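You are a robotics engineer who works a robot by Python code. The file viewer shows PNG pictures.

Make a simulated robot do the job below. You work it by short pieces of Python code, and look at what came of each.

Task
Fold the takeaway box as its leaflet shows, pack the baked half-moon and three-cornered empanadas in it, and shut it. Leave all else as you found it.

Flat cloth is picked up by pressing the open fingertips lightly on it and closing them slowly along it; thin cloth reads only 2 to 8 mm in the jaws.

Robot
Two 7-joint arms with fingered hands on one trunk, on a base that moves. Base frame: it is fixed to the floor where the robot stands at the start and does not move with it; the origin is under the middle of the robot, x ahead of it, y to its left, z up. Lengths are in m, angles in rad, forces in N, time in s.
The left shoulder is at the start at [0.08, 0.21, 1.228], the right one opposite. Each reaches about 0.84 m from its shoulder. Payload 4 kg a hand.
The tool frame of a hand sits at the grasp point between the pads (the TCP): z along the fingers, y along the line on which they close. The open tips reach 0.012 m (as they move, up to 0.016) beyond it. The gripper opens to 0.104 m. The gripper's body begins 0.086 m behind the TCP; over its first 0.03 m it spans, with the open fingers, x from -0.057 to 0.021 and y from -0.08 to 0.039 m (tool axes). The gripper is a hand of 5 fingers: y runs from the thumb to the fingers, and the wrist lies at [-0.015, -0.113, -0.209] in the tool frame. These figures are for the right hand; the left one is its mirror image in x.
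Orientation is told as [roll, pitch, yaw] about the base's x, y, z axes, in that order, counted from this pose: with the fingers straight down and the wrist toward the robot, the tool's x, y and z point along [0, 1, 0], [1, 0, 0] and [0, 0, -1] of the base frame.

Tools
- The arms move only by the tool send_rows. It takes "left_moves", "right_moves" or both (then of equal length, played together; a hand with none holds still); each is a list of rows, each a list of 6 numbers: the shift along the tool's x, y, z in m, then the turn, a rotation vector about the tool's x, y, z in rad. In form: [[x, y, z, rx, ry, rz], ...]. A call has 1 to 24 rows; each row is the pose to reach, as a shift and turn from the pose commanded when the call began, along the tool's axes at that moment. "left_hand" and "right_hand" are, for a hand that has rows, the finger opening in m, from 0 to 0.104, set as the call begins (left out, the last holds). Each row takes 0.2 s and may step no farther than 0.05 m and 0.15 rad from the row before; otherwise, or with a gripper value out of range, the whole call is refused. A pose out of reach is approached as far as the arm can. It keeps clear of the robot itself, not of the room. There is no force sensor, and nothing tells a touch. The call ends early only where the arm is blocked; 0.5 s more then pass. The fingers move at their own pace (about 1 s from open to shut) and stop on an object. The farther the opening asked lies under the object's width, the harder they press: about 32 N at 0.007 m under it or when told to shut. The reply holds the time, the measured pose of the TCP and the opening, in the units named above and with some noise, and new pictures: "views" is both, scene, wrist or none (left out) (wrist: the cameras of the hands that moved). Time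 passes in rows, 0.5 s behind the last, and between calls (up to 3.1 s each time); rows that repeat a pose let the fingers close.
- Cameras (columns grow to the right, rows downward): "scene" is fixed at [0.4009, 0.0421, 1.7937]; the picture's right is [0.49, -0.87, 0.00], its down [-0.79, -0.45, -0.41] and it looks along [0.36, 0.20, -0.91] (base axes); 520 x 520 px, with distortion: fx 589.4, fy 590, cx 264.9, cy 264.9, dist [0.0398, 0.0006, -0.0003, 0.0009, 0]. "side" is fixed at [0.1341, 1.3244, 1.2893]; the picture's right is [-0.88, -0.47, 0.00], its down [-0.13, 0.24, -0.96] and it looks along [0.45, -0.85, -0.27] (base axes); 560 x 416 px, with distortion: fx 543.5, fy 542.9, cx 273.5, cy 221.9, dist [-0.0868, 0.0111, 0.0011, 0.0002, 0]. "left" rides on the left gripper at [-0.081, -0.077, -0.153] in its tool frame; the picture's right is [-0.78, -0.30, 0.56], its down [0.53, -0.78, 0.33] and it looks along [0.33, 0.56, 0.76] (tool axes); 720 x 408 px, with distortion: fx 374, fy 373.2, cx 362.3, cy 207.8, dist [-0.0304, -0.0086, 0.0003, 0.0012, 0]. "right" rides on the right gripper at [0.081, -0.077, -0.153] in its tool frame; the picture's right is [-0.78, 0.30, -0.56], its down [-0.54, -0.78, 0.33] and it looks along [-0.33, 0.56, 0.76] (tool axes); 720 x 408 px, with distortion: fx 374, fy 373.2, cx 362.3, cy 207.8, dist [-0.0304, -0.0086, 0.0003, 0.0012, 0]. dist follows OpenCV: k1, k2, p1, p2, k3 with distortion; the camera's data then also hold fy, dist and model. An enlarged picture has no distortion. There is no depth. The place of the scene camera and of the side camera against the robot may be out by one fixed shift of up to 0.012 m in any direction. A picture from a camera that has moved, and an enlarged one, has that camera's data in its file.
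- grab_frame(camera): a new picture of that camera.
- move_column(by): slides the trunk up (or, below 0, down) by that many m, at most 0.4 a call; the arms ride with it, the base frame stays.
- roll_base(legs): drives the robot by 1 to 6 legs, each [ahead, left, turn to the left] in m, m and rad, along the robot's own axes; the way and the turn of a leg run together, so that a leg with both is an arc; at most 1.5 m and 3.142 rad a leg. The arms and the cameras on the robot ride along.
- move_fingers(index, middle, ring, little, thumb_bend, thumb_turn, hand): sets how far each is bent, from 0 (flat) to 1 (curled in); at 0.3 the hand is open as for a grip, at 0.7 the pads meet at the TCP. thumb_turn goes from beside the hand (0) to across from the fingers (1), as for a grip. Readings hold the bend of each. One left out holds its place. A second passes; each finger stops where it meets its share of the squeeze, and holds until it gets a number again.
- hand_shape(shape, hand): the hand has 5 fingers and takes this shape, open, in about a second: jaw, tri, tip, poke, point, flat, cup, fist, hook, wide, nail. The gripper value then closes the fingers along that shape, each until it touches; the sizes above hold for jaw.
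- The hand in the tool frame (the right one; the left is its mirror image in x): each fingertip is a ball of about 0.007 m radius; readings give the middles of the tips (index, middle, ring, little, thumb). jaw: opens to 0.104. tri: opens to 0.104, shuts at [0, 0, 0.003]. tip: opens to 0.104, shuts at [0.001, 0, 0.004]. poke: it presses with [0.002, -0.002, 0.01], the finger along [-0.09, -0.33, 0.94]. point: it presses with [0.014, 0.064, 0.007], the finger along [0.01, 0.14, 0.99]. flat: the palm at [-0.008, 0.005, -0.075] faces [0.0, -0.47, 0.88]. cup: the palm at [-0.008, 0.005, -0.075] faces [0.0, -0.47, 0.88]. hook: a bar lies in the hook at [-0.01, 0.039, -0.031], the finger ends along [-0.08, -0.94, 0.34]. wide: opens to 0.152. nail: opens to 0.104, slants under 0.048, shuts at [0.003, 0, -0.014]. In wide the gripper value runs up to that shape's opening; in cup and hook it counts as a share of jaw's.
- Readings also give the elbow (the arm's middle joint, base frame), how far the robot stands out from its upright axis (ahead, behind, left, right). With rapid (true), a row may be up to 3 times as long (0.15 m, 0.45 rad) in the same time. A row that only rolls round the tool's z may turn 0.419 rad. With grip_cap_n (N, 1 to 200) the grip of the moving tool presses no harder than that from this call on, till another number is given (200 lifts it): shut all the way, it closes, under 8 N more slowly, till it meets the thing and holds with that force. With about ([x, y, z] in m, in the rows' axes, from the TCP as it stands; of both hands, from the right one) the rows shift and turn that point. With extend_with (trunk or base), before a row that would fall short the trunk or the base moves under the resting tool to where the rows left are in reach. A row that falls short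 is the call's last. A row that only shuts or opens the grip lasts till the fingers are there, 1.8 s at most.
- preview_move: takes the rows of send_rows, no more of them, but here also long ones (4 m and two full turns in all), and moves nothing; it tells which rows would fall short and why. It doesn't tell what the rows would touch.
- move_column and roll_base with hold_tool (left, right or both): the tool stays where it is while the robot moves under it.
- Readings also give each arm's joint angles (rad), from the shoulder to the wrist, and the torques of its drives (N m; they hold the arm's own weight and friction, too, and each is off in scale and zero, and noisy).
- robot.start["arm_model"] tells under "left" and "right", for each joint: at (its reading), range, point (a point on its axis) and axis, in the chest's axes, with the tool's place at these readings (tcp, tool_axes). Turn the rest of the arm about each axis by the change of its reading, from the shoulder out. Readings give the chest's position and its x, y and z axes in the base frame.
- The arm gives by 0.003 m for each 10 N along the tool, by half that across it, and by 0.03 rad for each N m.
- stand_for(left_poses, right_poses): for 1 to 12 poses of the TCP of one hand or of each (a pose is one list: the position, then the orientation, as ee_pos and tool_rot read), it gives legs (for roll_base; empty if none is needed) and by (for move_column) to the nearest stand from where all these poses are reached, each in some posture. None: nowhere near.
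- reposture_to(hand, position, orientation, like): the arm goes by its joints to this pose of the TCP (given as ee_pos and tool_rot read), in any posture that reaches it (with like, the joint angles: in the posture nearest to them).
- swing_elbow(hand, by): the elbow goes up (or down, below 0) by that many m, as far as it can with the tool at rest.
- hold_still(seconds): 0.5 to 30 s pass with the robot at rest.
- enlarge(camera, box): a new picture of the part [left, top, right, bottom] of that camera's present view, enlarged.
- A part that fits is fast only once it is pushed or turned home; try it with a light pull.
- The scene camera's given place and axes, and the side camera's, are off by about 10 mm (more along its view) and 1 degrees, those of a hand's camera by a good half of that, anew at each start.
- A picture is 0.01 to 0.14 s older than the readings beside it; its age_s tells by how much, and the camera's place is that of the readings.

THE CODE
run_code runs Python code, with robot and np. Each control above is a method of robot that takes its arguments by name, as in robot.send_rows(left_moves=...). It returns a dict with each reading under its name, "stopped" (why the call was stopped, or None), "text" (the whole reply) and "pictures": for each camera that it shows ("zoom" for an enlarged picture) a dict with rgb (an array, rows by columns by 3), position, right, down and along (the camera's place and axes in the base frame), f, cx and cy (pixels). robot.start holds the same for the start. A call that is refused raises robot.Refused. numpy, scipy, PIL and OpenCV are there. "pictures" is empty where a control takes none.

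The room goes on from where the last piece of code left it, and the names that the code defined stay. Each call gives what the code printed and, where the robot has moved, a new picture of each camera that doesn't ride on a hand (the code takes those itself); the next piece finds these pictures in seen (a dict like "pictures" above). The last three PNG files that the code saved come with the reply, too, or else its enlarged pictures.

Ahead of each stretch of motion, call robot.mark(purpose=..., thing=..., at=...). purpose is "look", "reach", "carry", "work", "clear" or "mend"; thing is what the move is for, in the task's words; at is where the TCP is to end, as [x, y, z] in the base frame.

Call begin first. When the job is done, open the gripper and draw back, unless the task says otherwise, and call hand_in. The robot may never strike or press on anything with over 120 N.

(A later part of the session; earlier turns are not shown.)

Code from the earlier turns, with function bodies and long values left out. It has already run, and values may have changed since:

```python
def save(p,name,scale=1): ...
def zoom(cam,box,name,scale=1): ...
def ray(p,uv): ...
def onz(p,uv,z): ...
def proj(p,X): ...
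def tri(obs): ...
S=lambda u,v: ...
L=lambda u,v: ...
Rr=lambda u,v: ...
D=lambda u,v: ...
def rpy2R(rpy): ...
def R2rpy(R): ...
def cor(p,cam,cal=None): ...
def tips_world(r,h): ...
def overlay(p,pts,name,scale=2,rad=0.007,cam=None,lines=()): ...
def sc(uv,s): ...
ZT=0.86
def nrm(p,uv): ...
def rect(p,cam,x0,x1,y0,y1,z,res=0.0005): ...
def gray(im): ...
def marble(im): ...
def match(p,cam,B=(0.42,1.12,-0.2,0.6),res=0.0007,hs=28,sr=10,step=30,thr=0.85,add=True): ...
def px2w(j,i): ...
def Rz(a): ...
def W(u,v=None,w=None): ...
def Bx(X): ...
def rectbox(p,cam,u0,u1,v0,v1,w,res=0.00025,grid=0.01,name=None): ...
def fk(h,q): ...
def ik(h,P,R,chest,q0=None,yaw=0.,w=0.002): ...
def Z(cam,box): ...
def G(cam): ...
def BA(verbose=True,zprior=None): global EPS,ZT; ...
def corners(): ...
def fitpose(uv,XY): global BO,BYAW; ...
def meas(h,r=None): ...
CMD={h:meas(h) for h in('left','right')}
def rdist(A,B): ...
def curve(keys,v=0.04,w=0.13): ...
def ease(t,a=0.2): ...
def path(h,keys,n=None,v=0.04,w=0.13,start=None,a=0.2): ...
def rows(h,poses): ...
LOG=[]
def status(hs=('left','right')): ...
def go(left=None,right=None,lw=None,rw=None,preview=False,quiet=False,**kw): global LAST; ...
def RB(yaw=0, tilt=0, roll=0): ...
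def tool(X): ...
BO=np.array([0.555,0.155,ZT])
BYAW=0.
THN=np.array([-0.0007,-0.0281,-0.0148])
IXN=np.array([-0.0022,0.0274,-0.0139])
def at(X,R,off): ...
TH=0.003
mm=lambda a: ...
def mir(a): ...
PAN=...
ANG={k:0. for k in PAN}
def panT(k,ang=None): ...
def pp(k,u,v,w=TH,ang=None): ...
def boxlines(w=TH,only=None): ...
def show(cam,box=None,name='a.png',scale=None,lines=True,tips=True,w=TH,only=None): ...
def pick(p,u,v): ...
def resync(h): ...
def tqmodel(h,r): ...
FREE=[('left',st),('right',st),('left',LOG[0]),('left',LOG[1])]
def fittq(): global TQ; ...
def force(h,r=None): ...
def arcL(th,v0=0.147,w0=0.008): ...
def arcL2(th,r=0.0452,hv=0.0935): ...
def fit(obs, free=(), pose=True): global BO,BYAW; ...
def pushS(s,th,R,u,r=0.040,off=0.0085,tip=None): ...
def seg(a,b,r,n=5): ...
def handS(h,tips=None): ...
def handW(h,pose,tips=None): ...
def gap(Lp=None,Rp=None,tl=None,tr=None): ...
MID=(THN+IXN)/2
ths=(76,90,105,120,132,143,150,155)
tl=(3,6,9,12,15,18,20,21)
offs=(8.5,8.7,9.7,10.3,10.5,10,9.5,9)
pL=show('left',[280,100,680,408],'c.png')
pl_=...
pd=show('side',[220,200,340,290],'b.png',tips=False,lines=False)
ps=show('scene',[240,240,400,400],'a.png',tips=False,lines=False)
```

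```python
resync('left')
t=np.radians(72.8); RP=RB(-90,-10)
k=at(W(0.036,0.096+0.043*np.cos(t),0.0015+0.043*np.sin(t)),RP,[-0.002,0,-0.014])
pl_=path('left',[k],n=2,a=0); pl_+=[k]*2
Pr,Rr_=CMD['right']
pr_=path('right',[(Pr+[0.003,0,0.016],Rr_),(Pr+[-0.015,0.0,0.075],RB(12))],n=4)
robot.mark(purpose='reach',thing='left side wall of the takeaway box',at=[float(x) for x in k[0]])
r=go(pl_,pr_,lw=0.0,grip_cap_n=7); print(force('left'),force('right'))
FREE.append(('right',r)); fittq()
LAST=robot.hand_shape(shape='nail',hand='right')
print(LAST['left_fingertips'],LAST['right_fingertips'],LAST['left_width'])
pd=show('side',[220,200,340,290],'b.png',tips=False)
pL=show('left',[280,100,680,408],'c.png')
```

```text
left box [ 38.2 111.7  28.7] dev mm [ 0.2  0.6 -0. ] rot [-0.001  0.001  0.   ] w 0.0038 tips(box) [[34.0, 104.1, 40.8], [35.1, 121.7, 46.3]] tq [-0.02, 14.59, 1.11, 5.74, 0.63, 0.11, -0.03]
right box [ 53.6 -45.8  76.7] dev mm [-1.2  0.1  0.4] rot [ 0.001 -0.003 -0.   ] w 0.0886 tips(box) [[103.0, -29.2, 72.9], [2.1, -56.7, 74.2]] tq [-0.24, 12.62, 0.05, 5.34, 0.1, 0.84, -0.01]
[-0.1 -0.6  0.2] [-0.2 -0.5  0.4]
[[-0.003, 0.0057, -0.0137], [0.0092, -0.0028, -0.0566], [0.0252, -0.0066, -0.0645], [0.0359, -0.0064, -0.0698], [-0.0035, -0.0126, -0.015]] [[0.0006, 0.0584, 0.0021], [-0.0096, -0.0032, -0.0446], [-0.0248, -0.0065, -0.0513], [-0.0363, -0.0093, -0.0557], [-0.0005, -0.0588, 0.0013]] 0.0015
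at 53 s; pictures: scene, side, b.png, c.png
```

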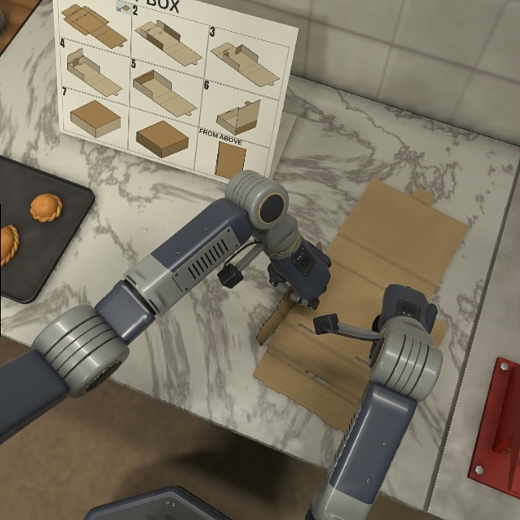

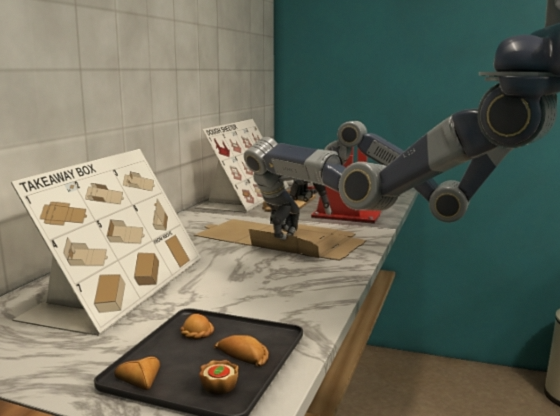

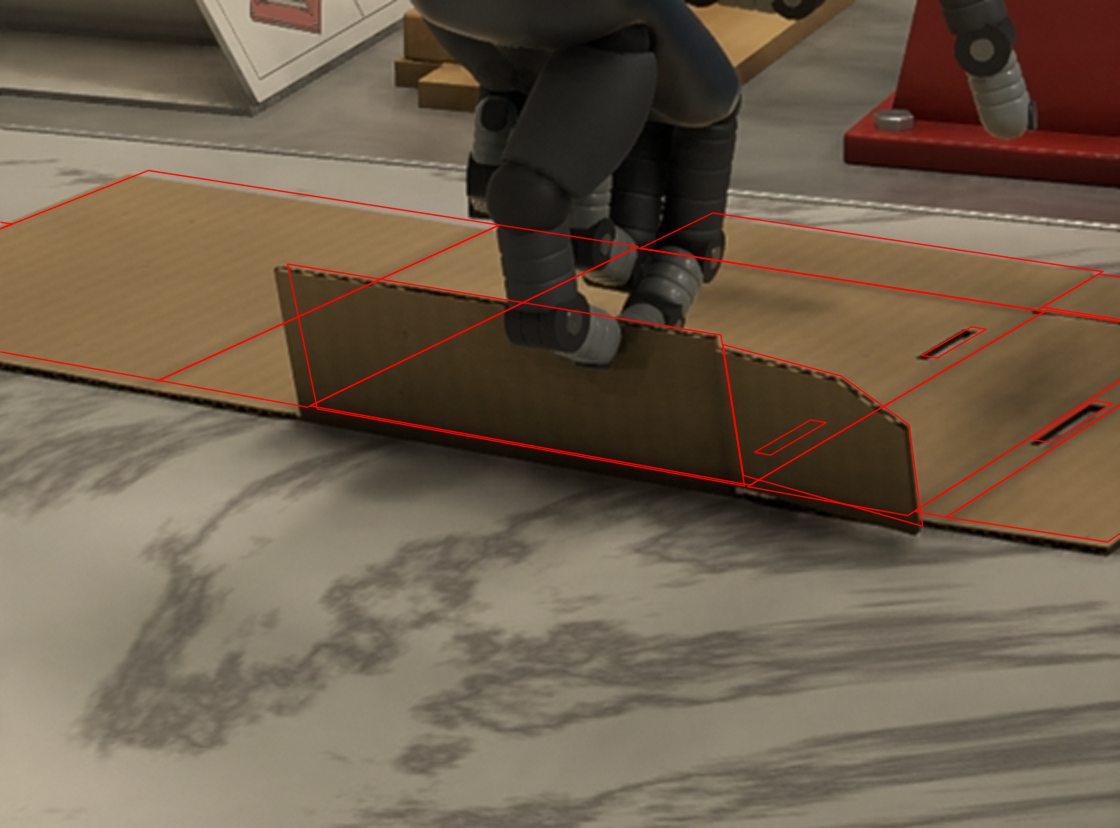

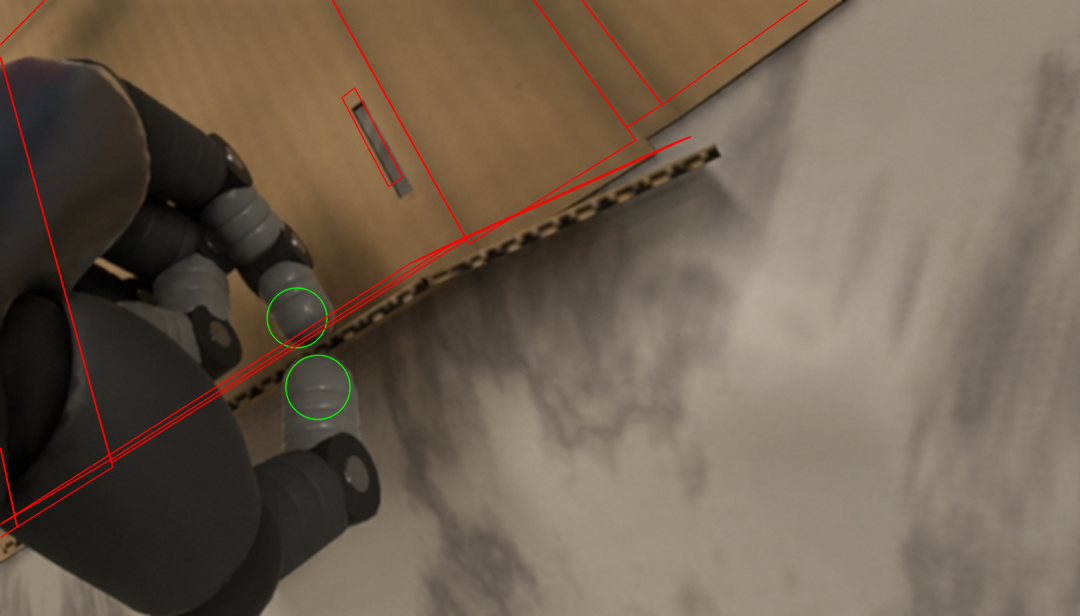

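```python
BO_s,BY_s=BO.copy(),BYAW
THR=THN*[-1,1,1]; IXR=IXN*[-1,1,1]
def pv(h,poses):
    r=robot.preview_move(**{h+'_moves':rows(h,poses)}); print(h,r['text'].split('\n')[0])
ch=np.array(LAST['chest position'])
BO=np.array([0.57,0.16,ZT]); BYAW=0.
tests=[('right',at(W(0.03,-0.152,0.008),RB(90,5),THR)),('right',at(W(0.07,-0.152,0.008),RB(80,5),THR)),('right',at(W(-0.095,-0.055,-0.009),RB(30,25),THR)),('right',at(W(-0.095,-0.055,-0.009),RB(50,25),THR)),
('right',at(W(-0.03,-0.02,0.08),RB(0,15),[0,0.059,0.003])),('right',at(W(0.005,0,0.03),RB(0,0),[0,0,0.003])),('left',at(W(0.072,0.03,0.012),RB(0,0),[0,0,0.003])),('left',at(W(0.11,0.05,0.012),RB(-80,0),[0,0,0.003]))]
for h,k in tests:
    q,e,pts=ik(h,k[0],k[1],ch,LAST[h+'_joint angles']); print(h,np.round(q,2),round(e,4),'elbow',pts[3].round(2),'wrist',pts[5].round(3))
BO,BYAW=BO_s,BY_s
```

```text
right [ 0.13  0.52 -0.06  1.27  0.78 -1.78 -1.48] 0.0 elbow [ 0.33 -0.07  0.96] wrist [ 0.616 -0.094  1.044]
right [ 0.11  0.59 -0.03  1.16  0.75 -1.65 -1.38] 0.0 elbow [ 0.35 -0.07  0.97] wrist [ 0.638 -0.095  1.044]
right [-0.27 -0.42 -0.1   1.98  0.26 -0.51 -0.34] 0.0001 elbow [ 0.06 -0.09  0.96] wrist [0.345 0.012 0.981]
right [-0.09 -0.31 -0.04  1.92  0.87 -0.89 -1.06] 0.0001 elbow [ 0.09 -0.07  0.95] wrist [ 0.385 -0.027  0.981]
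right [-0.44 -0.07 -0.51  2.12 -0.73 -1.45  0.8 ] 0.0001 elbow [ 0.17 -0.08  0.93] wrist [0.319 0.125 1.09 ]
right [-0.4   0.32 -0.3   1.73 -0.31 -1.53  0.64] 0.0 elbow [ 0.27 -0.03  0.94] wrist [0.462 0.145 1.092]
left [-0.38  0.39 -0.1   1.56 -0.25 -1.37  0.46] 0.0001 elbow [0.29 0.33 0.94] wrist [0.529 0.205 1.074]
left [-0.03  0.75 -0.12  1.02  0.69 -1.55 -1.21] 0.0 elbow [0.39 0.36 1.  ] wrist [0.675 0.324 1.074]
at 53 s; pictures: none, as the robot has not moved
```

```python
P1,R1=CMD['left']; hb=Bx(P1)-[0,0.003,0]; y0=BYAW
BO=np.array([0.57,0.16,ZT]); BYAW=0.
P2=W(hb); P2[2]=P1[2]+0.0005; R2=Rz(-y0)@R1
pl_=path('left',[(P2,R2)],n=11,a=.3)
resync('right')
pr_=path('right',[at(W(0.04,-0.175,0.045),RB(85,5),THR)],n=11)
print(gap(pl_,pr_)); go(pl_,pr_,preview=True)
robot.mark(purpose='carry',thing='takeaway box',at=[float(x) for x in P2])
r=go(pl_,pr_,rw=0.04); print(force('left'),force('right'))
ps=show('scene',[130,160,430,440],'a.png',tips=False,lines=False)
pd=show('side',[200,200,420,310],'b.png',tips=False,lines=False)
pR=show('right',None,'c.png',lines=False)
```

```text
[ 84.  86.  90.  98. 105. 111. 116. 121. 124. 124. 123. 122.]
12 rows: every row is in reach
left fingertips at the last pose, as now bent (base frame): [[0.604, 0.261, 0.891], [0.617, 0.262, 0.936], [0.633, 0.263, 0.944], [0.644, 0.263, 0.949], [0.605, 0.279, 0.896]]
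right fingertips at the last pose, as now bent (base frame): [[0.618, 0.072, 0.887], [0.622, 0.007, 0.927], [0.637, 0.001, 0.934], [0.648, -0.004, 0.938], [0.608, -0.044, 0.876]]
left box [ 36.5 109.2  29.6] dev mm [-1.5  1.1  0.4] rot [-0.004  0.003  0.   ] w 0.0008 tips(box) [[32.6, 101.4, 41.2], [33.0, 119.1, 46.6]] tq [0.0, 9.76, 1.12, 5.0, 0.38, 0.19, -0.05]
right box [  44.1 -145.    34.2] dev mm [0.9 0.9 1.5] rot [-0.001  0.001 -0.002] w 0.0406 tips(box) [[46.0, -119.4, 50.3], [39.3, -174.0, 46.6]] tq [0.1, 11.7, 0.87, 4.75, 0.96, 0.18, -0.05]
[-0.5 -0.9  1.6] [-0.6  0.5 -0.3]
at 57 s; pictures: scene, side, a.png, b.png, c.png
```

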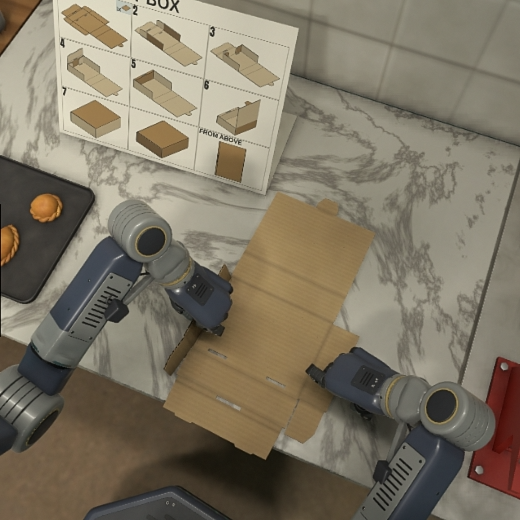

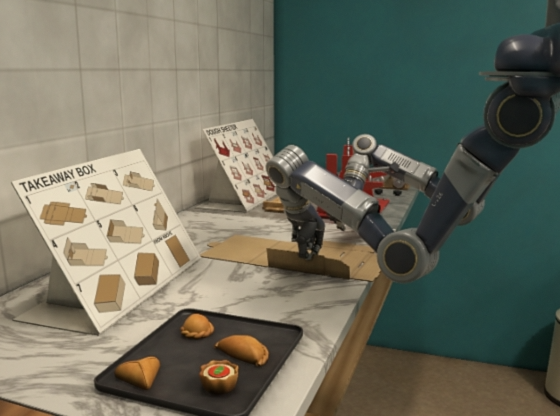

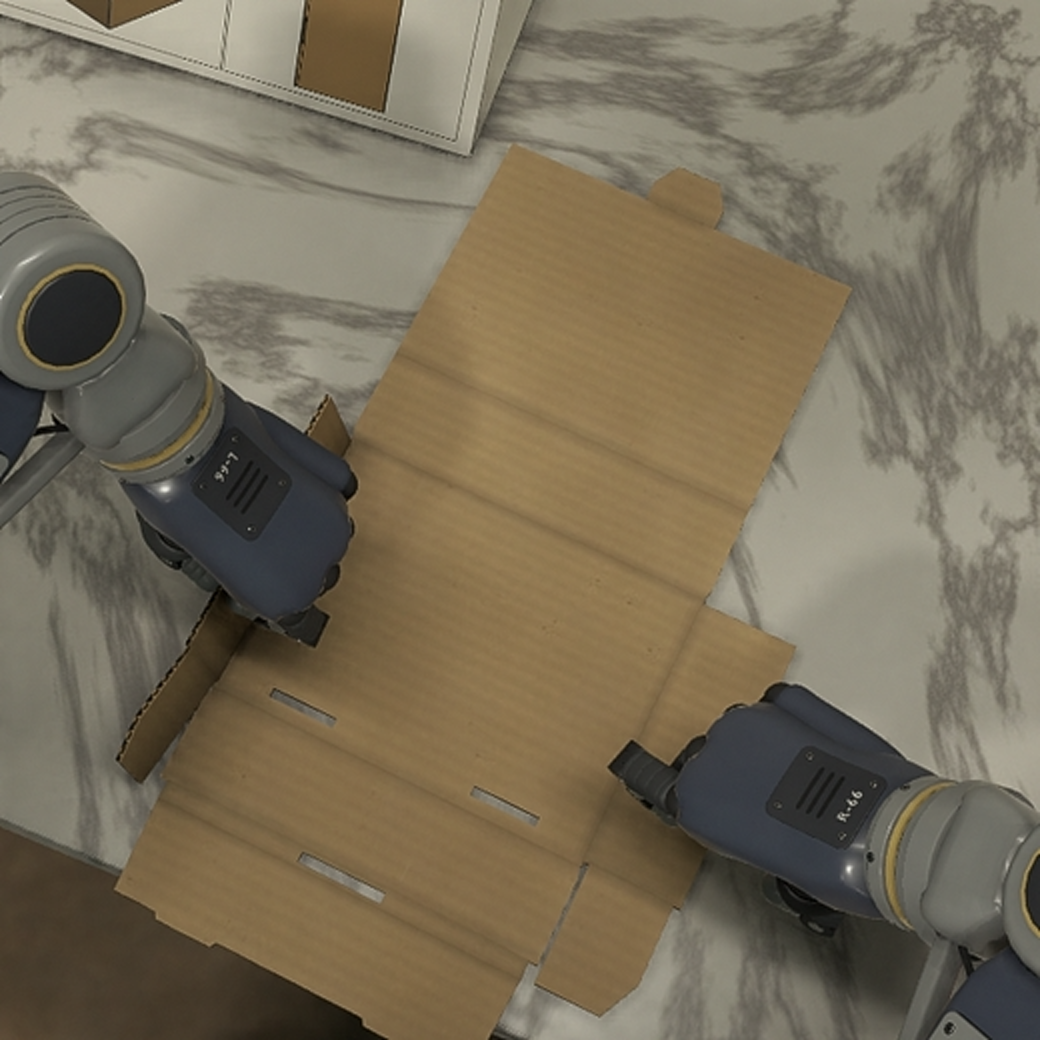

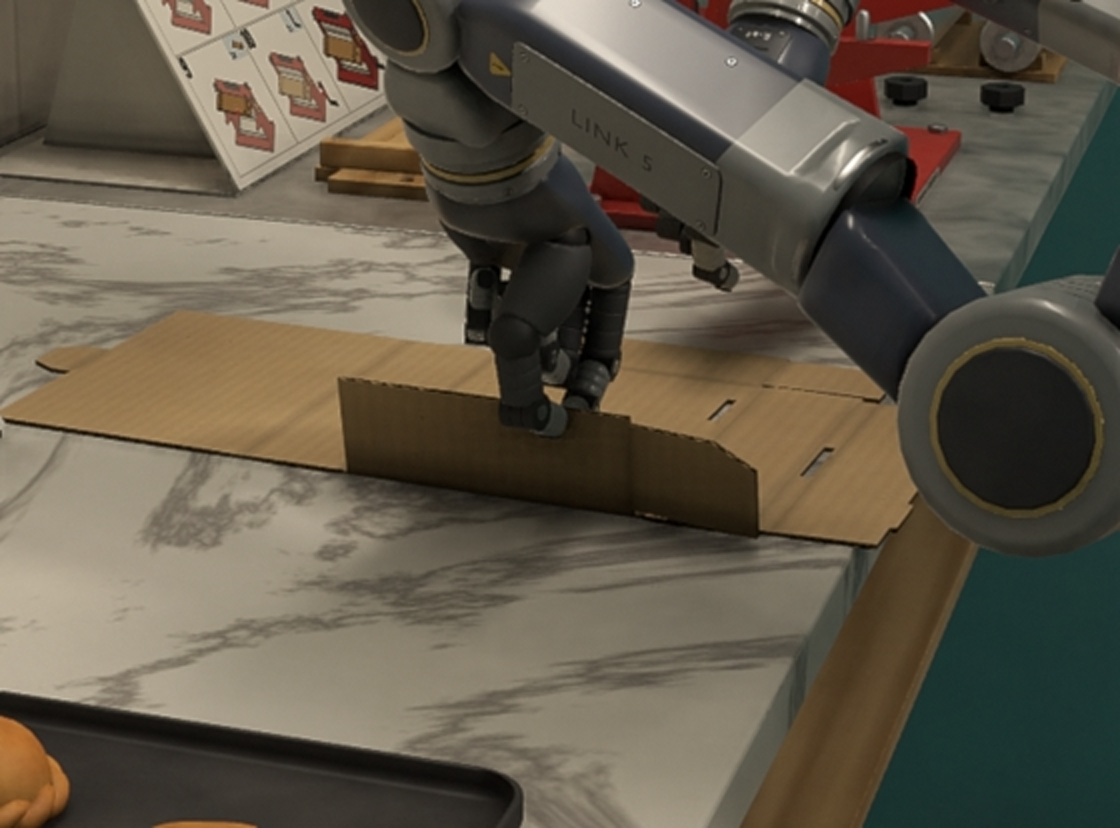

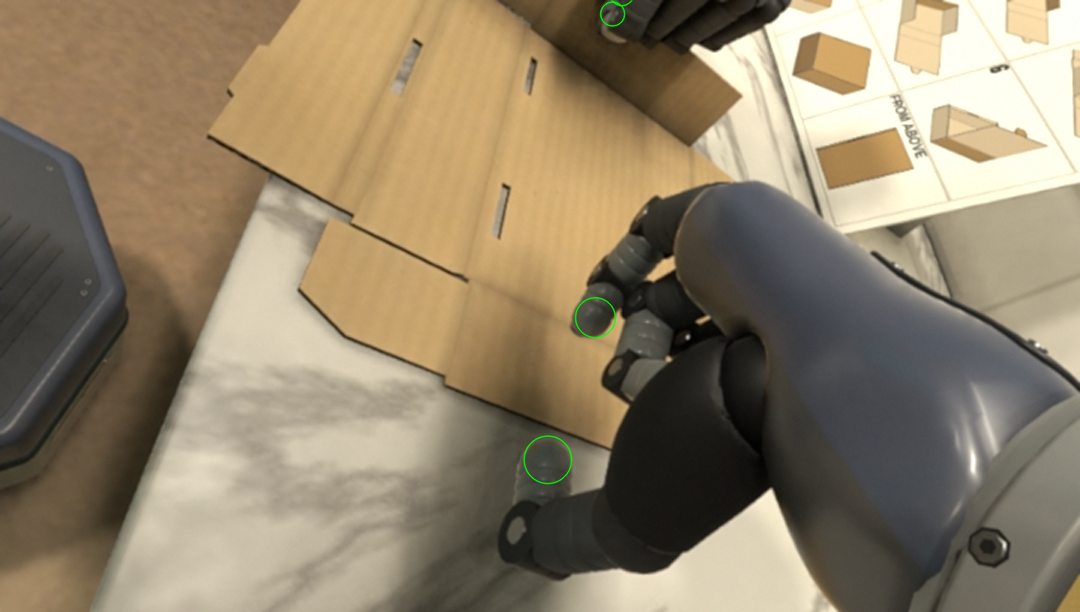

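```python
fit([(ps,{'lidL':(514,143),'lidR':(851,290),'sRb':(797,648),'innerL':(115,888),'eRout':(601,1015),'sLb':(331,395),'eLout':(121,758),'eLin':(140,781)}),(pd,{'sLb':(340,378),'sLf':(630,416),'eLin':(759,536),'innerL':(877,544)})],['sL','eL'])
for n,uv in [('sRf',(445,383)),('eRout',(299,289)),('innerR',(208,135)),('edge',(610,446))]: print(n,Bx(onz(*pick(pR,*uv),ZT+TH))*1e3)
print('counter edge',[Bx(onz(*pick(pR,*uv),ZT))*1e3 for uv in ((268,180),(135,510))],Bx(onz(*pick(ps,60,850),ZT))*1e3)
from matplotlib.path import Path as MP
def pdist(k,X,ang=None):
    R,t=panT(k,ang); q=(Bx(X)-t)@R; po=PAN[k][3][0]; ins=MP(po).contains_points(q[:,:2])
    a=po; b=np.roll(po,-1,0); e=b-a; tt=np.clip(np.einsum('nij,ij->ni',q[:,None,:2]-a,e)/np.sum(e*e,1),0,1)
    d=np.linalg.norm(q[:,None,:2]-a-tt[...,None]*e,axis=2).min(1); d[ins]=0
    dz=np.abs(q[:,2]-TH/2)-TH/2
    return np.where(d>0,np.hypot(d,np.maximum(dz,0)),dz)
def clear(h,pose,tips=None,keys=None,ang=None):
    X,r_=handW(h,pose,tips); return {k:round(float((pdist(k,X,ang)-r_).min()*1e3),1) for k in (keys or PAN)}
def tipsN(h,o):
    s=-1 if h=='left' else 1; y=o/2+0.007; z=-0.0143 if o<0.048 else 0.0035
    return np.array([[0.001*s,y,z],[-.009*s,-.003,-.047],[-.025*s,-.007,-.054],[-.0365*s,-.008,-.06],[0,-y,z]])
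print(LAST['right_fingertips'])
```

```text
box [0.5758 0.1623 0.8497] 4.02 {'sL': np.float64(77.8), 'eL': np.float64(-8.9)} res {'lidL': 1.4, 'lidR': 0.4, 'sRb': 1.0, 'innerL': 1.1, 'eRout': 0.5, 'sLb': 0.6, 'eLout': 1.0, 'eLin': 1.1, 'sLf': 0.3}
sRf [   1.1788 -145.6774    3.    ]
eRout [ -57.7054 -133.1983    3.    ]
innerR [-105.2472  -91.4515    3.    ]
edge [  81.2119 -144.9558    3.    ]
counter edge [array([-82.2213, -95.1849,   0.    ]), array([ -72.761 , -210.4276,    0.    ])] [-99.5169 123.0949   0.    ]
Traceback (most recent call last):
  File "code43", line 5, in <module>
    from matplotlib.path import Path as MP
ModuleNotFoundError: No module named 'matplotlib'
at 57 s; pictures: none, as the robot has not moved
```

```python
def inside(po,q):
    x,y=q[:,0,None],q[:,1,None]; a=po; b=np.roll(po,-1,0)
    with np.errstate(divide='ignore',invalid='ignore'):
        c=((a[:,1]>y)!=(b[:,1]>y))&(x<(b[:,0]-a[:,0])*(y-a[:,1])/(b[:,1]-a[:,1])+a[:,0])
    return c.sum(1)%2==1
def pdist(k,X,ang=None):
    R,t=panT(k,ang); q=(Bx(X)-t)@R; po=PAN[k][3][0]; ins=inside(po,q)
    a=po; b=np.roll(po,-1,0); e=b-a; tt=np.clip(np.einsum('nij,ij->ni',q[:,None,:2]-a,e)/np.sum(e*e,1),0,1)
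    d=np.linalg.norm(q[:,None,:2]-a-tt[...,None]*e,axis=2).min(1); d[ins]=0
    dz=np.abs(q[:,2]-TH/2)-TH/2
    return np.where(d>0,np.hypot(d,np.maximum(dz,0)),dz)
def clear(h,pose,tips=None,keys=None,ang=None):
    X,r_=handW(h,pose,tips); return {k:round(float((pdist(k,X,ang)-r_).min()*1e3),1) for k in (keys or PAN)}
def tipsN(h,o):
    s=-1 if h=='left' else 1; y=o/2+0.007; z=-0.0143 if o<0.048 else 0.0035
    return np.array([[0.001*s,y,z],[-.009*s,-.003,-.047],[-.025*s,-.007,-.054],[-.0365*s,-.008,-.06],[0,-y,z]])
print(LAST['right_fingertips'])
ANG['sL']=73
def earpt(s,eps,th,d=0.045,r=0.026,off=0.0085):
    e=np.radians(eps); t=np.radians(th); du=0.0025-d*np.cos(e)-off*np.sin(e); n=d*np.sin(e)-off*np.cos(e)
    return W(du,s*(0.096+r*np.cos(t)-n*np.sin(t)),0.0015+r*np.sin(t)+n*np.cos(t))
IX5=np.array([0.001,0.032,0.0035])
res=[]
for us in (0.035,0.05,0.07):
  over=[pushS(-1,t,RB(88,a),us,r=0.041,off=0.009,tip=THR) for t,a in ((110,12),(125,16),(138,22))]
  ear=[at(earpt(-1,e,72),RB(88,-4),IX5) for e in (60,90,120,140)]
  for yaw in (-45,-30,-15,0,15):
    for vc in (0.03,0.04,0.05,0.06):
      for uc,o in ((0.075,0.09),(0.085,0.07),(0.07,0.06)):
        tl=tipsN('left',o); H=(W(uc,vc,0.0145),RB(yaw)); tb=Bx(tl[[0,4]]@H[1].T+H[0])
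        if np.abs(tb[:,1]).max()>0.082: continue
        c=clear('left',H,tl,['sL'])['sL']
        g1=gap([H],over,tl,tipsN('right',0.04)).min(); g2=gap([H],ear,tl,tipsN('right',0.05)).min()
        res.append((min(c*2,g1,g2),us,yaw,uc,vc,o,c,g1,g2))
for x in sorted(res,reverse=True)[:14]: print(x)
```

```text
[[0.0004, 0.027, -0.0138], [-0.0095, -0.0027, -0.0473], [-0.0253, -0.0067, -0.0545], [-0.0368, -0.0075, -0.0619], [0.0022, -0.0281, -0.0148]]
(np.float64(33.0), 0.035, -15, 0.085, 0.04, 0.07, 17.8, np.float64(34.0), np.float64(33.0))
(np.float64(32.0), 0.035, -15, 0.075, 0.04, 0.09, 17.8, np.float64(32.0), np.float64(35.0))
(np.float64(31.0), 0.05, -15, 0.085, 0.04, 0.07, 17.8, np.float64(31.0), np.float64(33.0))
(np.float64(31.0), 0.035, -15, 0.07, 0.04, 0.06, 17.8, np.float64(31.0), np.float64(36.0))
(np.float64(30.0), 0.035, -30, 0.085, 0.04, 0.07, 23.3, np.float64(30.0), np.float64(56.0))
(np.float64(28.0), 0.035, -30, 0.075, 0.04, 0.09, 22.5, np.float64(28.0), np.float64(58.0))
(27.6, 0.05, -30, 0.085, 0.05, 0.07, 13.8, np.float64(37.0), np.float64(64.0))
(27.6, 0.05, -30, 0.07, 0.05, 0.06, 13.8, np.float64(31.0), np.float64(68.0))
(27.6, 0.035, -30, 0.085, 0.05, 0.07, 13.8, np.float64(39.0), np.float64(64.0))
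(27.6, 0.035, -30, 0.07, 0.05, 0.06, 13.8, np.float64(37.0), np.float64(68.0))
(np.float64(27.0), 0.07, -30, 0.085, 0.05, 0.07, 13.8, np.float64(27.0), np.float64(64.0))
(np.float64(27.0), 0.05, -15, 0.075, 0.04, 0.09, 17.8, np.float64(27.0), np.float64(35.0))
(np.float64(27.0), 0.05, -30, 0.085, 0.04, 0.07, 23.3, np.float64(27.0), np.float64(56.0))
(np.float64(27.0), 0.035, -30, 0.07, 0.04, 0.06, 23.3, np.float64(27.0), np.float64(60.0))
at 57 s; pictures: none, as the robot has not moved
```

```python
d=Rz(BYAW)@np.array([-0.014,0,0]); P1,R1=CMD['left']
resync('right')
pl_=path('left',[(P1+d,R1)],n=3); BO=BO+d
pr_=path('right',[at(W(0.052,-0.168,0.035),RB(86,5),THR)],n=3)
r=go(pl_,pr_,quiet=True)
resync('left')
H=(W(0.07,0.043,0.0145),RB(-25))
pl_=[CMD['left']]+path('left',[(W(0.04,0.104,0.066),RB(-84,-6)),(W(0.06,0.058,0.07),RB(-42,-1)),(W(0.07,0.044,0.035),RB(-26)),(H[0]+[0,0,0.001],H[1])],n=13)
pl_+=[(H[0]+[0,0,-0.005],H[1]),(H[0]+Rz(BYAW-np.radians(25))@[-0.002,0,-0.010],H[1])]
print([clear('left',k,tipsN('left',0.09),['sL','eL'])['sL'] for k in pl_])
pr_=path('right',[at(W(0.055,-0.160,0.018),RB(88,5),THR)],n=len(pl_))
print(gap(pl_,pr_,tipsN('left',0.09)))
robot.mark(purpose='reach',thing='bottom of the takeaway box',at=[float(x) for x in H[0]])
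r=go(pl_,pr_,lw=0.09,grip_cap_n=200); print(force('left'),force('right'))
ps=show('scene',[130,170,430,470],'a.png',tips=False,lines=False)
pR=show('right',[100,60,480,400],'c.png',lines=True)
```

```text
[11.1, 14.5, 28.7, 40.5, 36.5, 28.9, 19.9, 13.3, 12.2, 17.8, 23.9, 27.9, 20.8, 18.6, 16.9, 14.6]
[129. 127. 123. 122. 119. 114. 109. 105. 102. 102. 101.  98.  96.  95.  93.  93.]
left box [70.1 41.8 12.9] dev mm [ 2.1 -1.9  8.4] rot [-0.002 -0.002 -0.003] w 0.0913 tips(box) [[117.5, 19.8, 9.7], [22.4, 63.9, 9.7]] tq [0.16, 0.73, 0.03, -0.28, -0.61, -0.93, -0.21]
right box [  55.2 -131.9    5.5] dev mm [-1.4 -1.3 -0.2] rot [0.002 0.008 0.003] w 0.0406 tips(box) [[55.8, -106.3, 21.7], [52.2, -161.2, 17.8]] tq [0.11, 12.39, 0.98, 5.11, 1.03, 0.01, 0.0]
[-0.9 -0.9 17.6] [-0.5  0.5 -0.5]
at 63 s; pictures: scene, side, a.png, c.png
```

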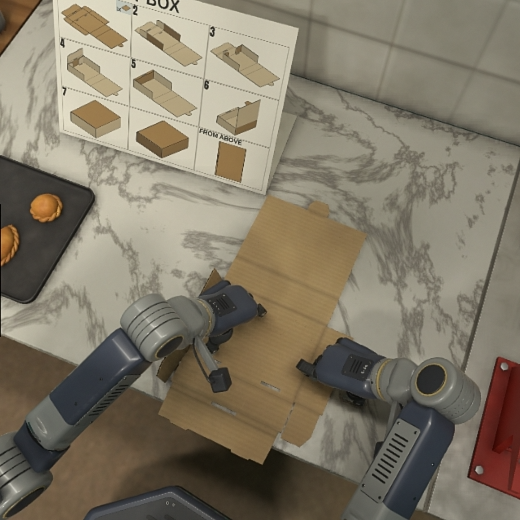

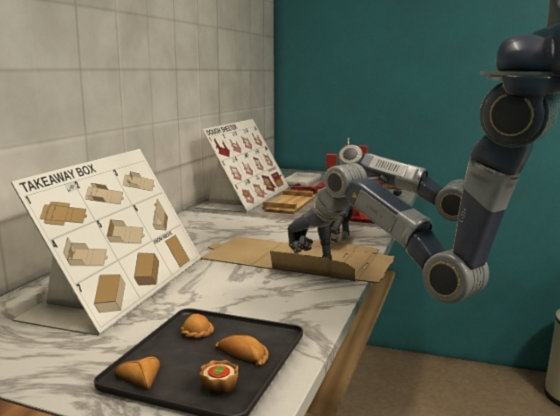

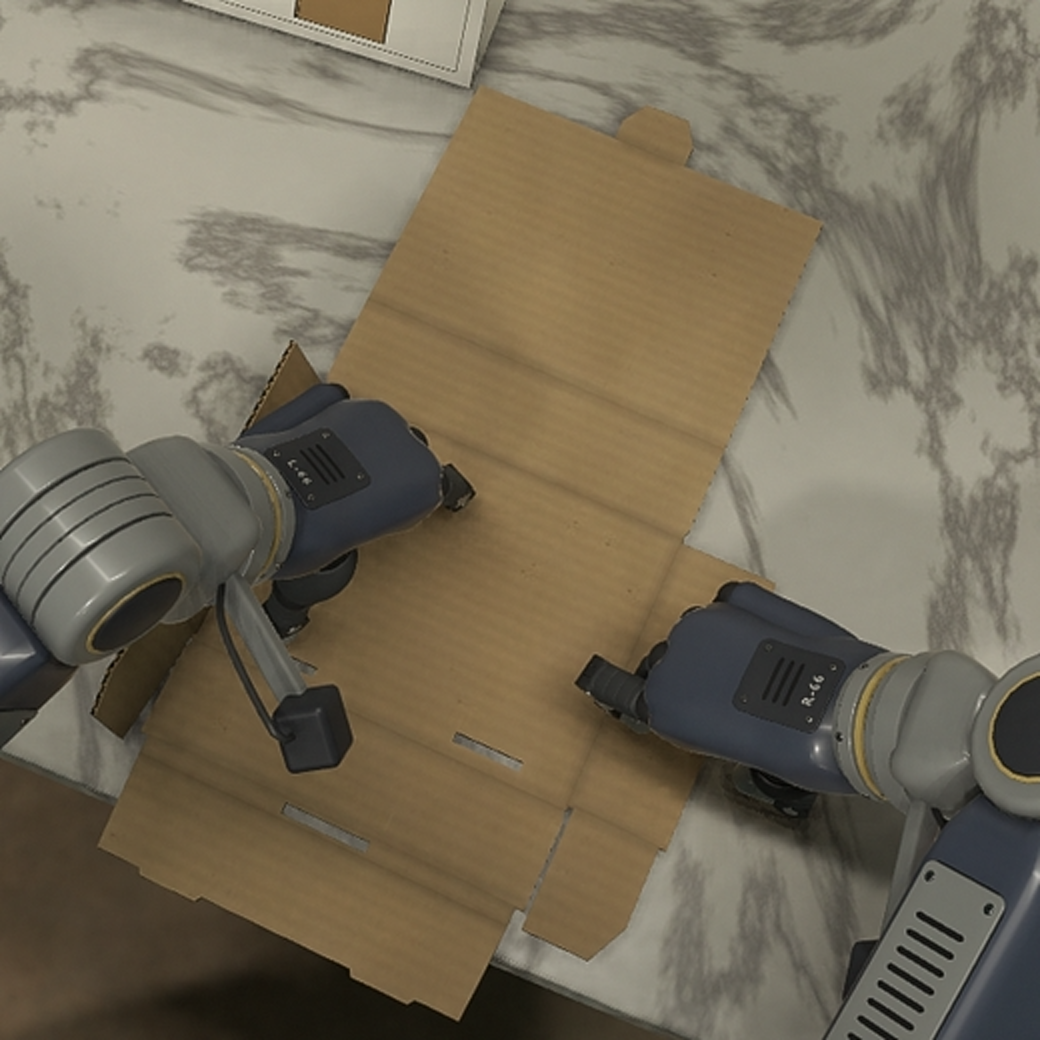

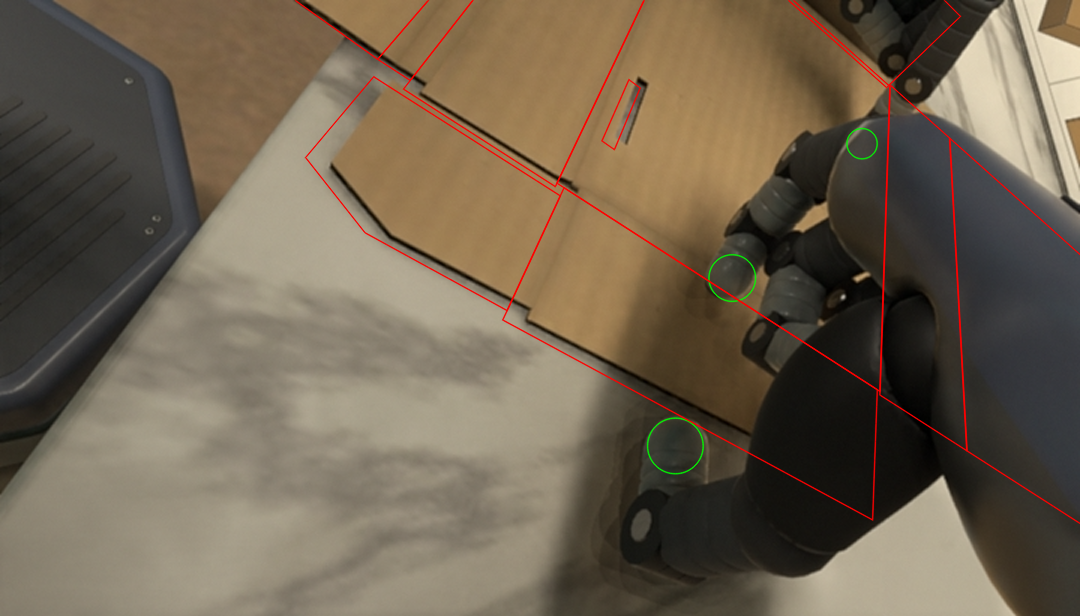

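```python
fit([(ps,{'lidL':(481,85),'lidR':(824,224),'sRb':(775,583),'innerL':(99,845),'innerR':(458,1020),'eRout':(589,959),'sLb':(293,341),'eLout':(94,714),'eLin':(124,736)})],['sL','eL'])
for n,uv in [('sRf',(527,319)),('eRout',(331,164)),('edge',(748,432))]: print(n,Bx(onz(*pick(pR,*uv),ZT+TH))*1e3)
print('leaflet corner',onz(*pick(ps,471,87),ZT),'lid corner',pp('lid',.3317,.0975))
THR=np.array(LAST['right_fingertips'][4]); print(THR)
resync('right'); status()
RR=RB(88,5); U=0.058
pr_=[at(W(U,v,w),RR,THR) for v,w in ((-0.160,0.012),(-0.157,0.0085),(-0.153,0.008),(-0.150,0.008),(-0.148,0.008),(-0.147,0.008))]
Pl,Rl=CMD['left']; pl_=[(Pl+[-0.001,0.0005,-0.0025],Rl)]
robot.mark(purpose='work',thing='right side wall of the takeaway box',at=[float(x) for x in pr_[-1][0]])
r=go(pl_,pr_); print(force('left'),force('right'))
pR=show('right',[250,200,480,380],'c.png',lines=True)
```

```text
box [0.5647 0.1656 0.8497] 5.52 {'sL': np.float64(71.2), 'eL': np.float64(-8.1)} res {'lidL': 1.1, 'lidR': 0.5, 'sRb': 0.2, 'innerL': 0.4, 'innerR': 0.8, 'eRout': 0.6, 'sLb': 0.2, 'eLout': 0.5, 'eLin': 0.7}
sRf [   1.3615 -145.5554    3.    ]
eRout [ -57.4161 -132.654     3.    ]
edge [  78.2141 -145.0381    3.    ]
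leaflet corner [0.8843 0.3002 0.8497] lid corner [0.8855 0.2945 0.8527]
[ 0.0022 -0.0281 -0.0148]
left box [67.9 35.9 12.9] dev mm [ 2.1 -1.9  8.4] rot [-0.002 -0.002 -0.003] w 0.0913 tips(box) [[114.7, 12.8, 9.7], [20.8, 59.4, 9.7]] tq [0.16, 0.73, 0.03, -0.28, -0.61, -0.93, -0.21]
right box [  48.5 -137.3    5.5] dev mm [0. 0. 0.] rot [0.002 0.008 0.003] w 0.0406 tips(box) [[49.7, -111.7, 21.7], [44.7, -166.4, 17.8]] tq [0.11, 12.39, 0.98, 5.11, 1.03, 0.01, 0.0]
left box [68.4 35.8 16.6] dev mm [ 3.6 -2.5 14.6] rot [-0.007 -0.013 -0.003] w 0.0863 tips(box) [[102.5, 18.5, 10.5], [29.7, 55.1, 11.2]] tq [-0.52, -1.03, -0.73, -3.95, -0.36, -1.6, -0.2]
right box [  62.6 -119.5   -4.3] dev mm [ 1.5 -1.5  0. ] rot [ 0.001 -0.004 -0.003] w 0.0408 tips(box) [[63.1, -93.8, 11.9], [59.1, -149.0, 8.7]] tq [-2.62, 11.66, 0.07, 5.06, 2.06, -0.02, 0.05]
[-3.2  1.5 26.5] [ 0.5 -5.5  0.5]
at 65 s; pictures: scene, side, c.png
```

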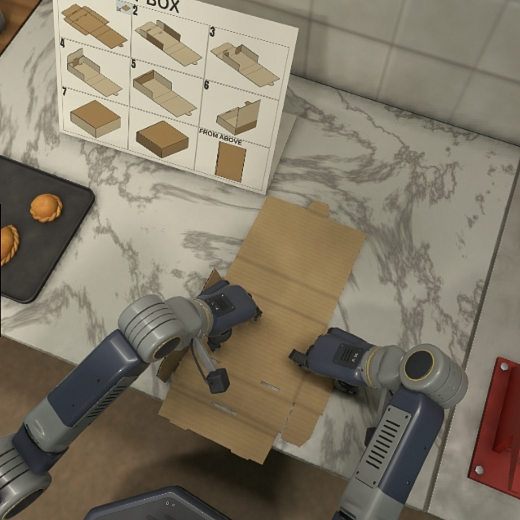

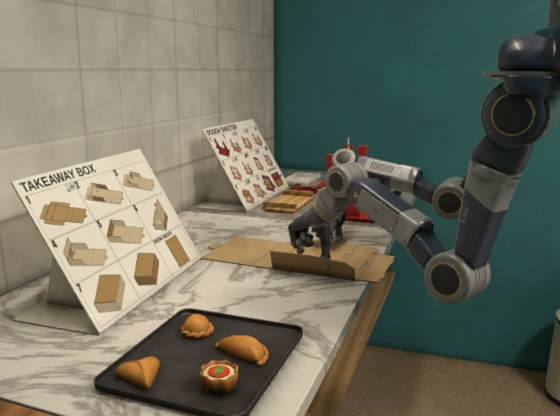

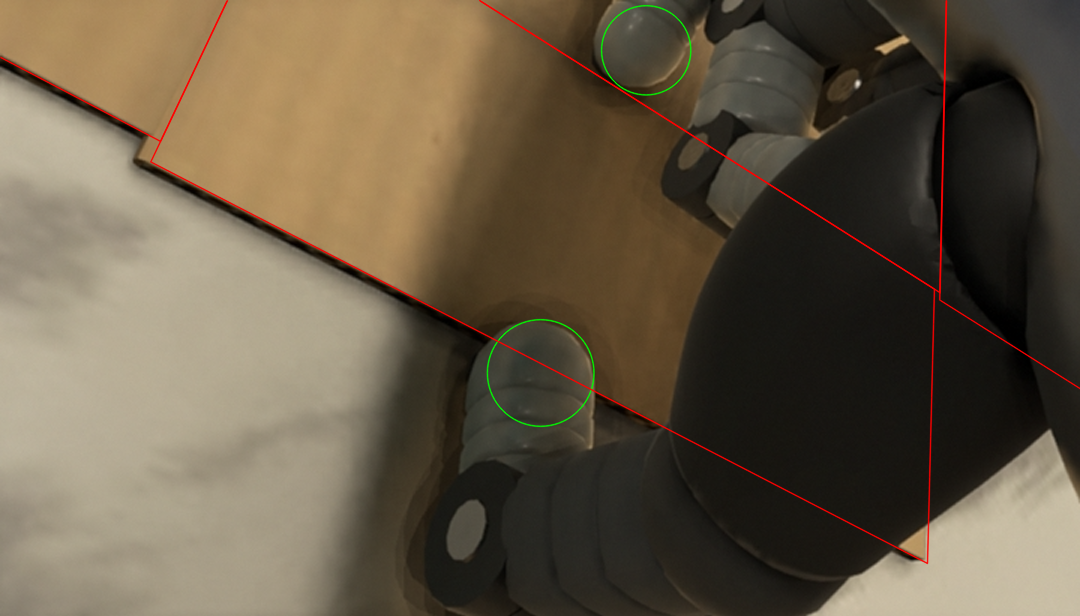

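```python
print(LAST['left_fingertips'],LAST['left_bend'],LOG[-2]['left_fingertips'],LOG[-2]['left_bend'])
pd=show('side',[270,195,370,270],'a.png',lines=False)
pL=show('left',None,'b.png',lines=True)
ps=show('scene',[240,170,300,230],'c.png',lines=True)
```

```text
[[-0.0002, 0.0381, 0.0067], [0.0077, -0.0032, -0.0573], [0.0253, -0.0056, -0.0644], [0.0363, -0.0076, -0.069], [-0.0001, -0.0434, 0.0048]] [0.44, 1.0, 1.0, 1.0, 0.37, 1.0] [[0.0003, 0.0522, 0.0034], [0.0095, -0.0032, -0.0481], [0.0246, -0.0069, -0.0565], [0.0362, -0.0079, -0.0618], [-0.0002, -0.0526, 0.0031]] [0.35, 0.93, 0.95, 0.96, 0.34, 0.98]
at 65 s; pictures: a.png, b.png, c.png
```

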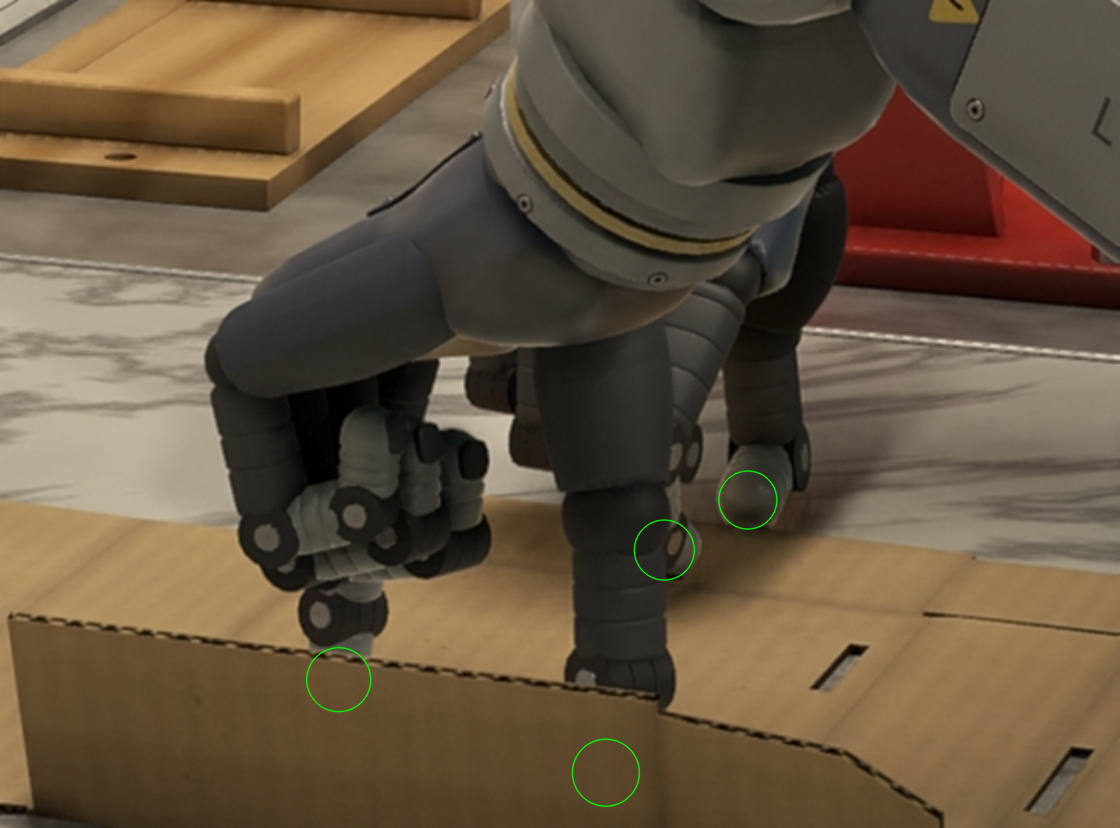

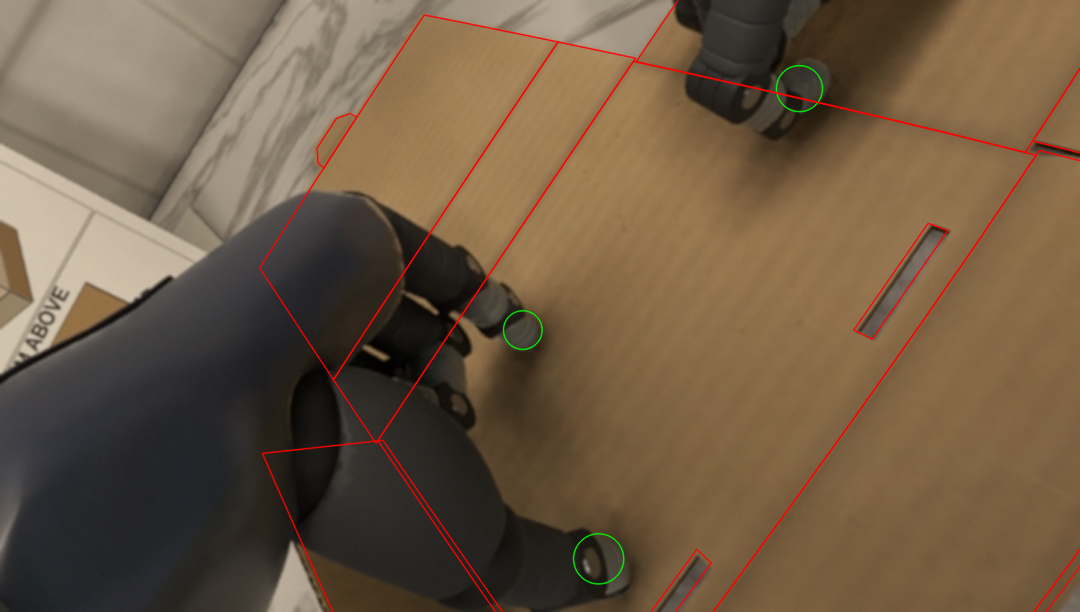

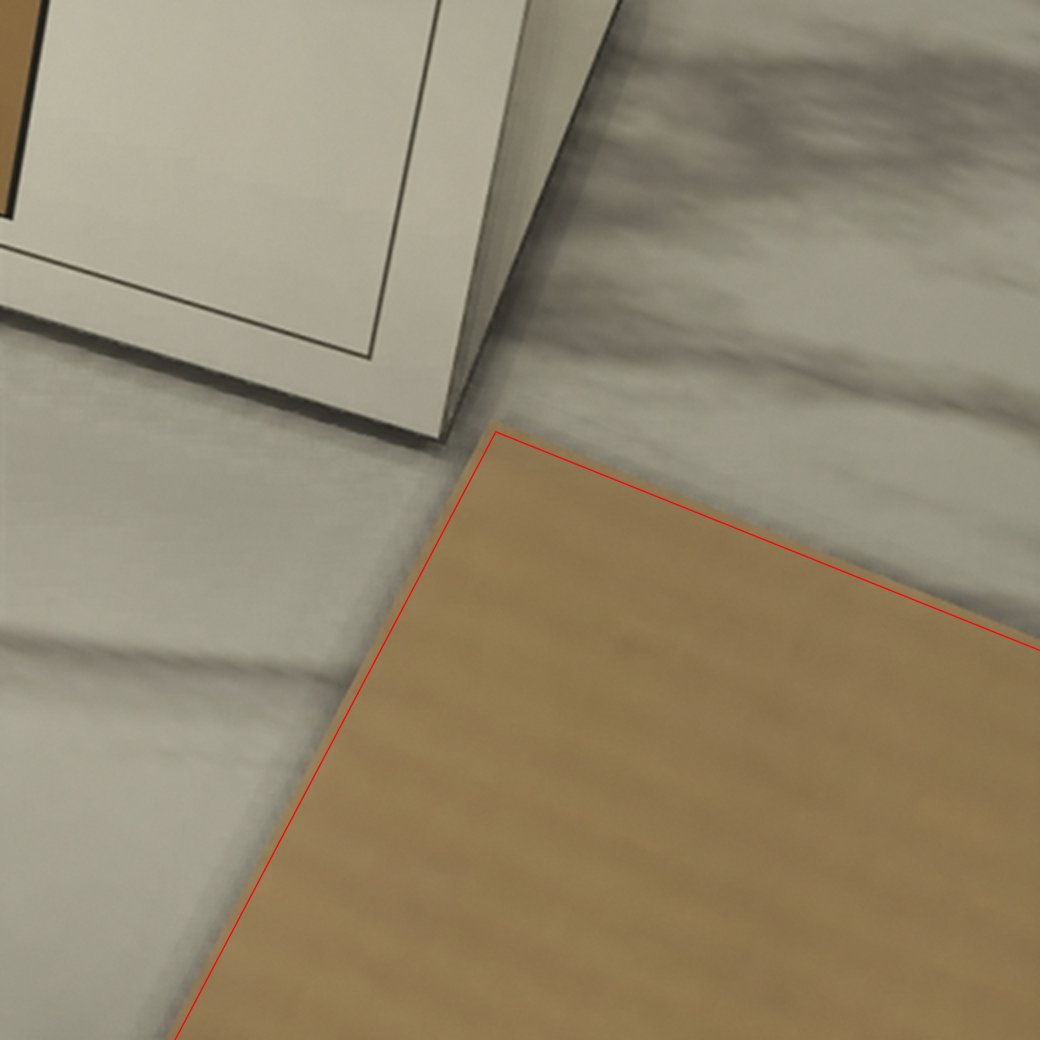

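```python
def arcR(th,r=0.0458): t=np.radians(th); return at(W(U,-(0.096+r*np.cos(t)+0.004),0.0012+r*np.sin(t)+0.0068),RR,THR)
pr_=[arcR(t) for t in (0,3,7,12,18,25,33,41,49,56)]
r=go(None,pr_); print(force('left'),force('right'))
ANG['sR']=55
pR=show('right',[100,60,480,400],'c.png',lines=True)
ps=show('scene',[200,290,400,470],'a.png',tips=False)
```

```text
left box [68.9 35.9 14.7] dev mm [ 4.1 -2.3 12.7] rot [-0.001  0.004  0.   ] w 0.0879 tips(box) [[111.7, 13.8, 9.9], [27.2, 59.0, 10.9]] tq [-0.05, -2.48, -0.55, -2.57, -0.36, -1.99, -0.27]
right box [ 61.4 -96.5  34.2] dev mm [ 0.1 -0.1  0.6] rot [ 0.003 -0.002 -0.   ] w 0.0407 tips(box) [[61.8, -70.9, 50.4], [59.4, -125.8, 47.7]] tq [-0.41, 12.83, 1.11, 5.56, 1.02, 0.05, 0.0]
[ 1.4 -0.8 23.2] [-0.2 -0.  -1.1]
at 67 s; pictures: scene, side, c.png, a.png
```

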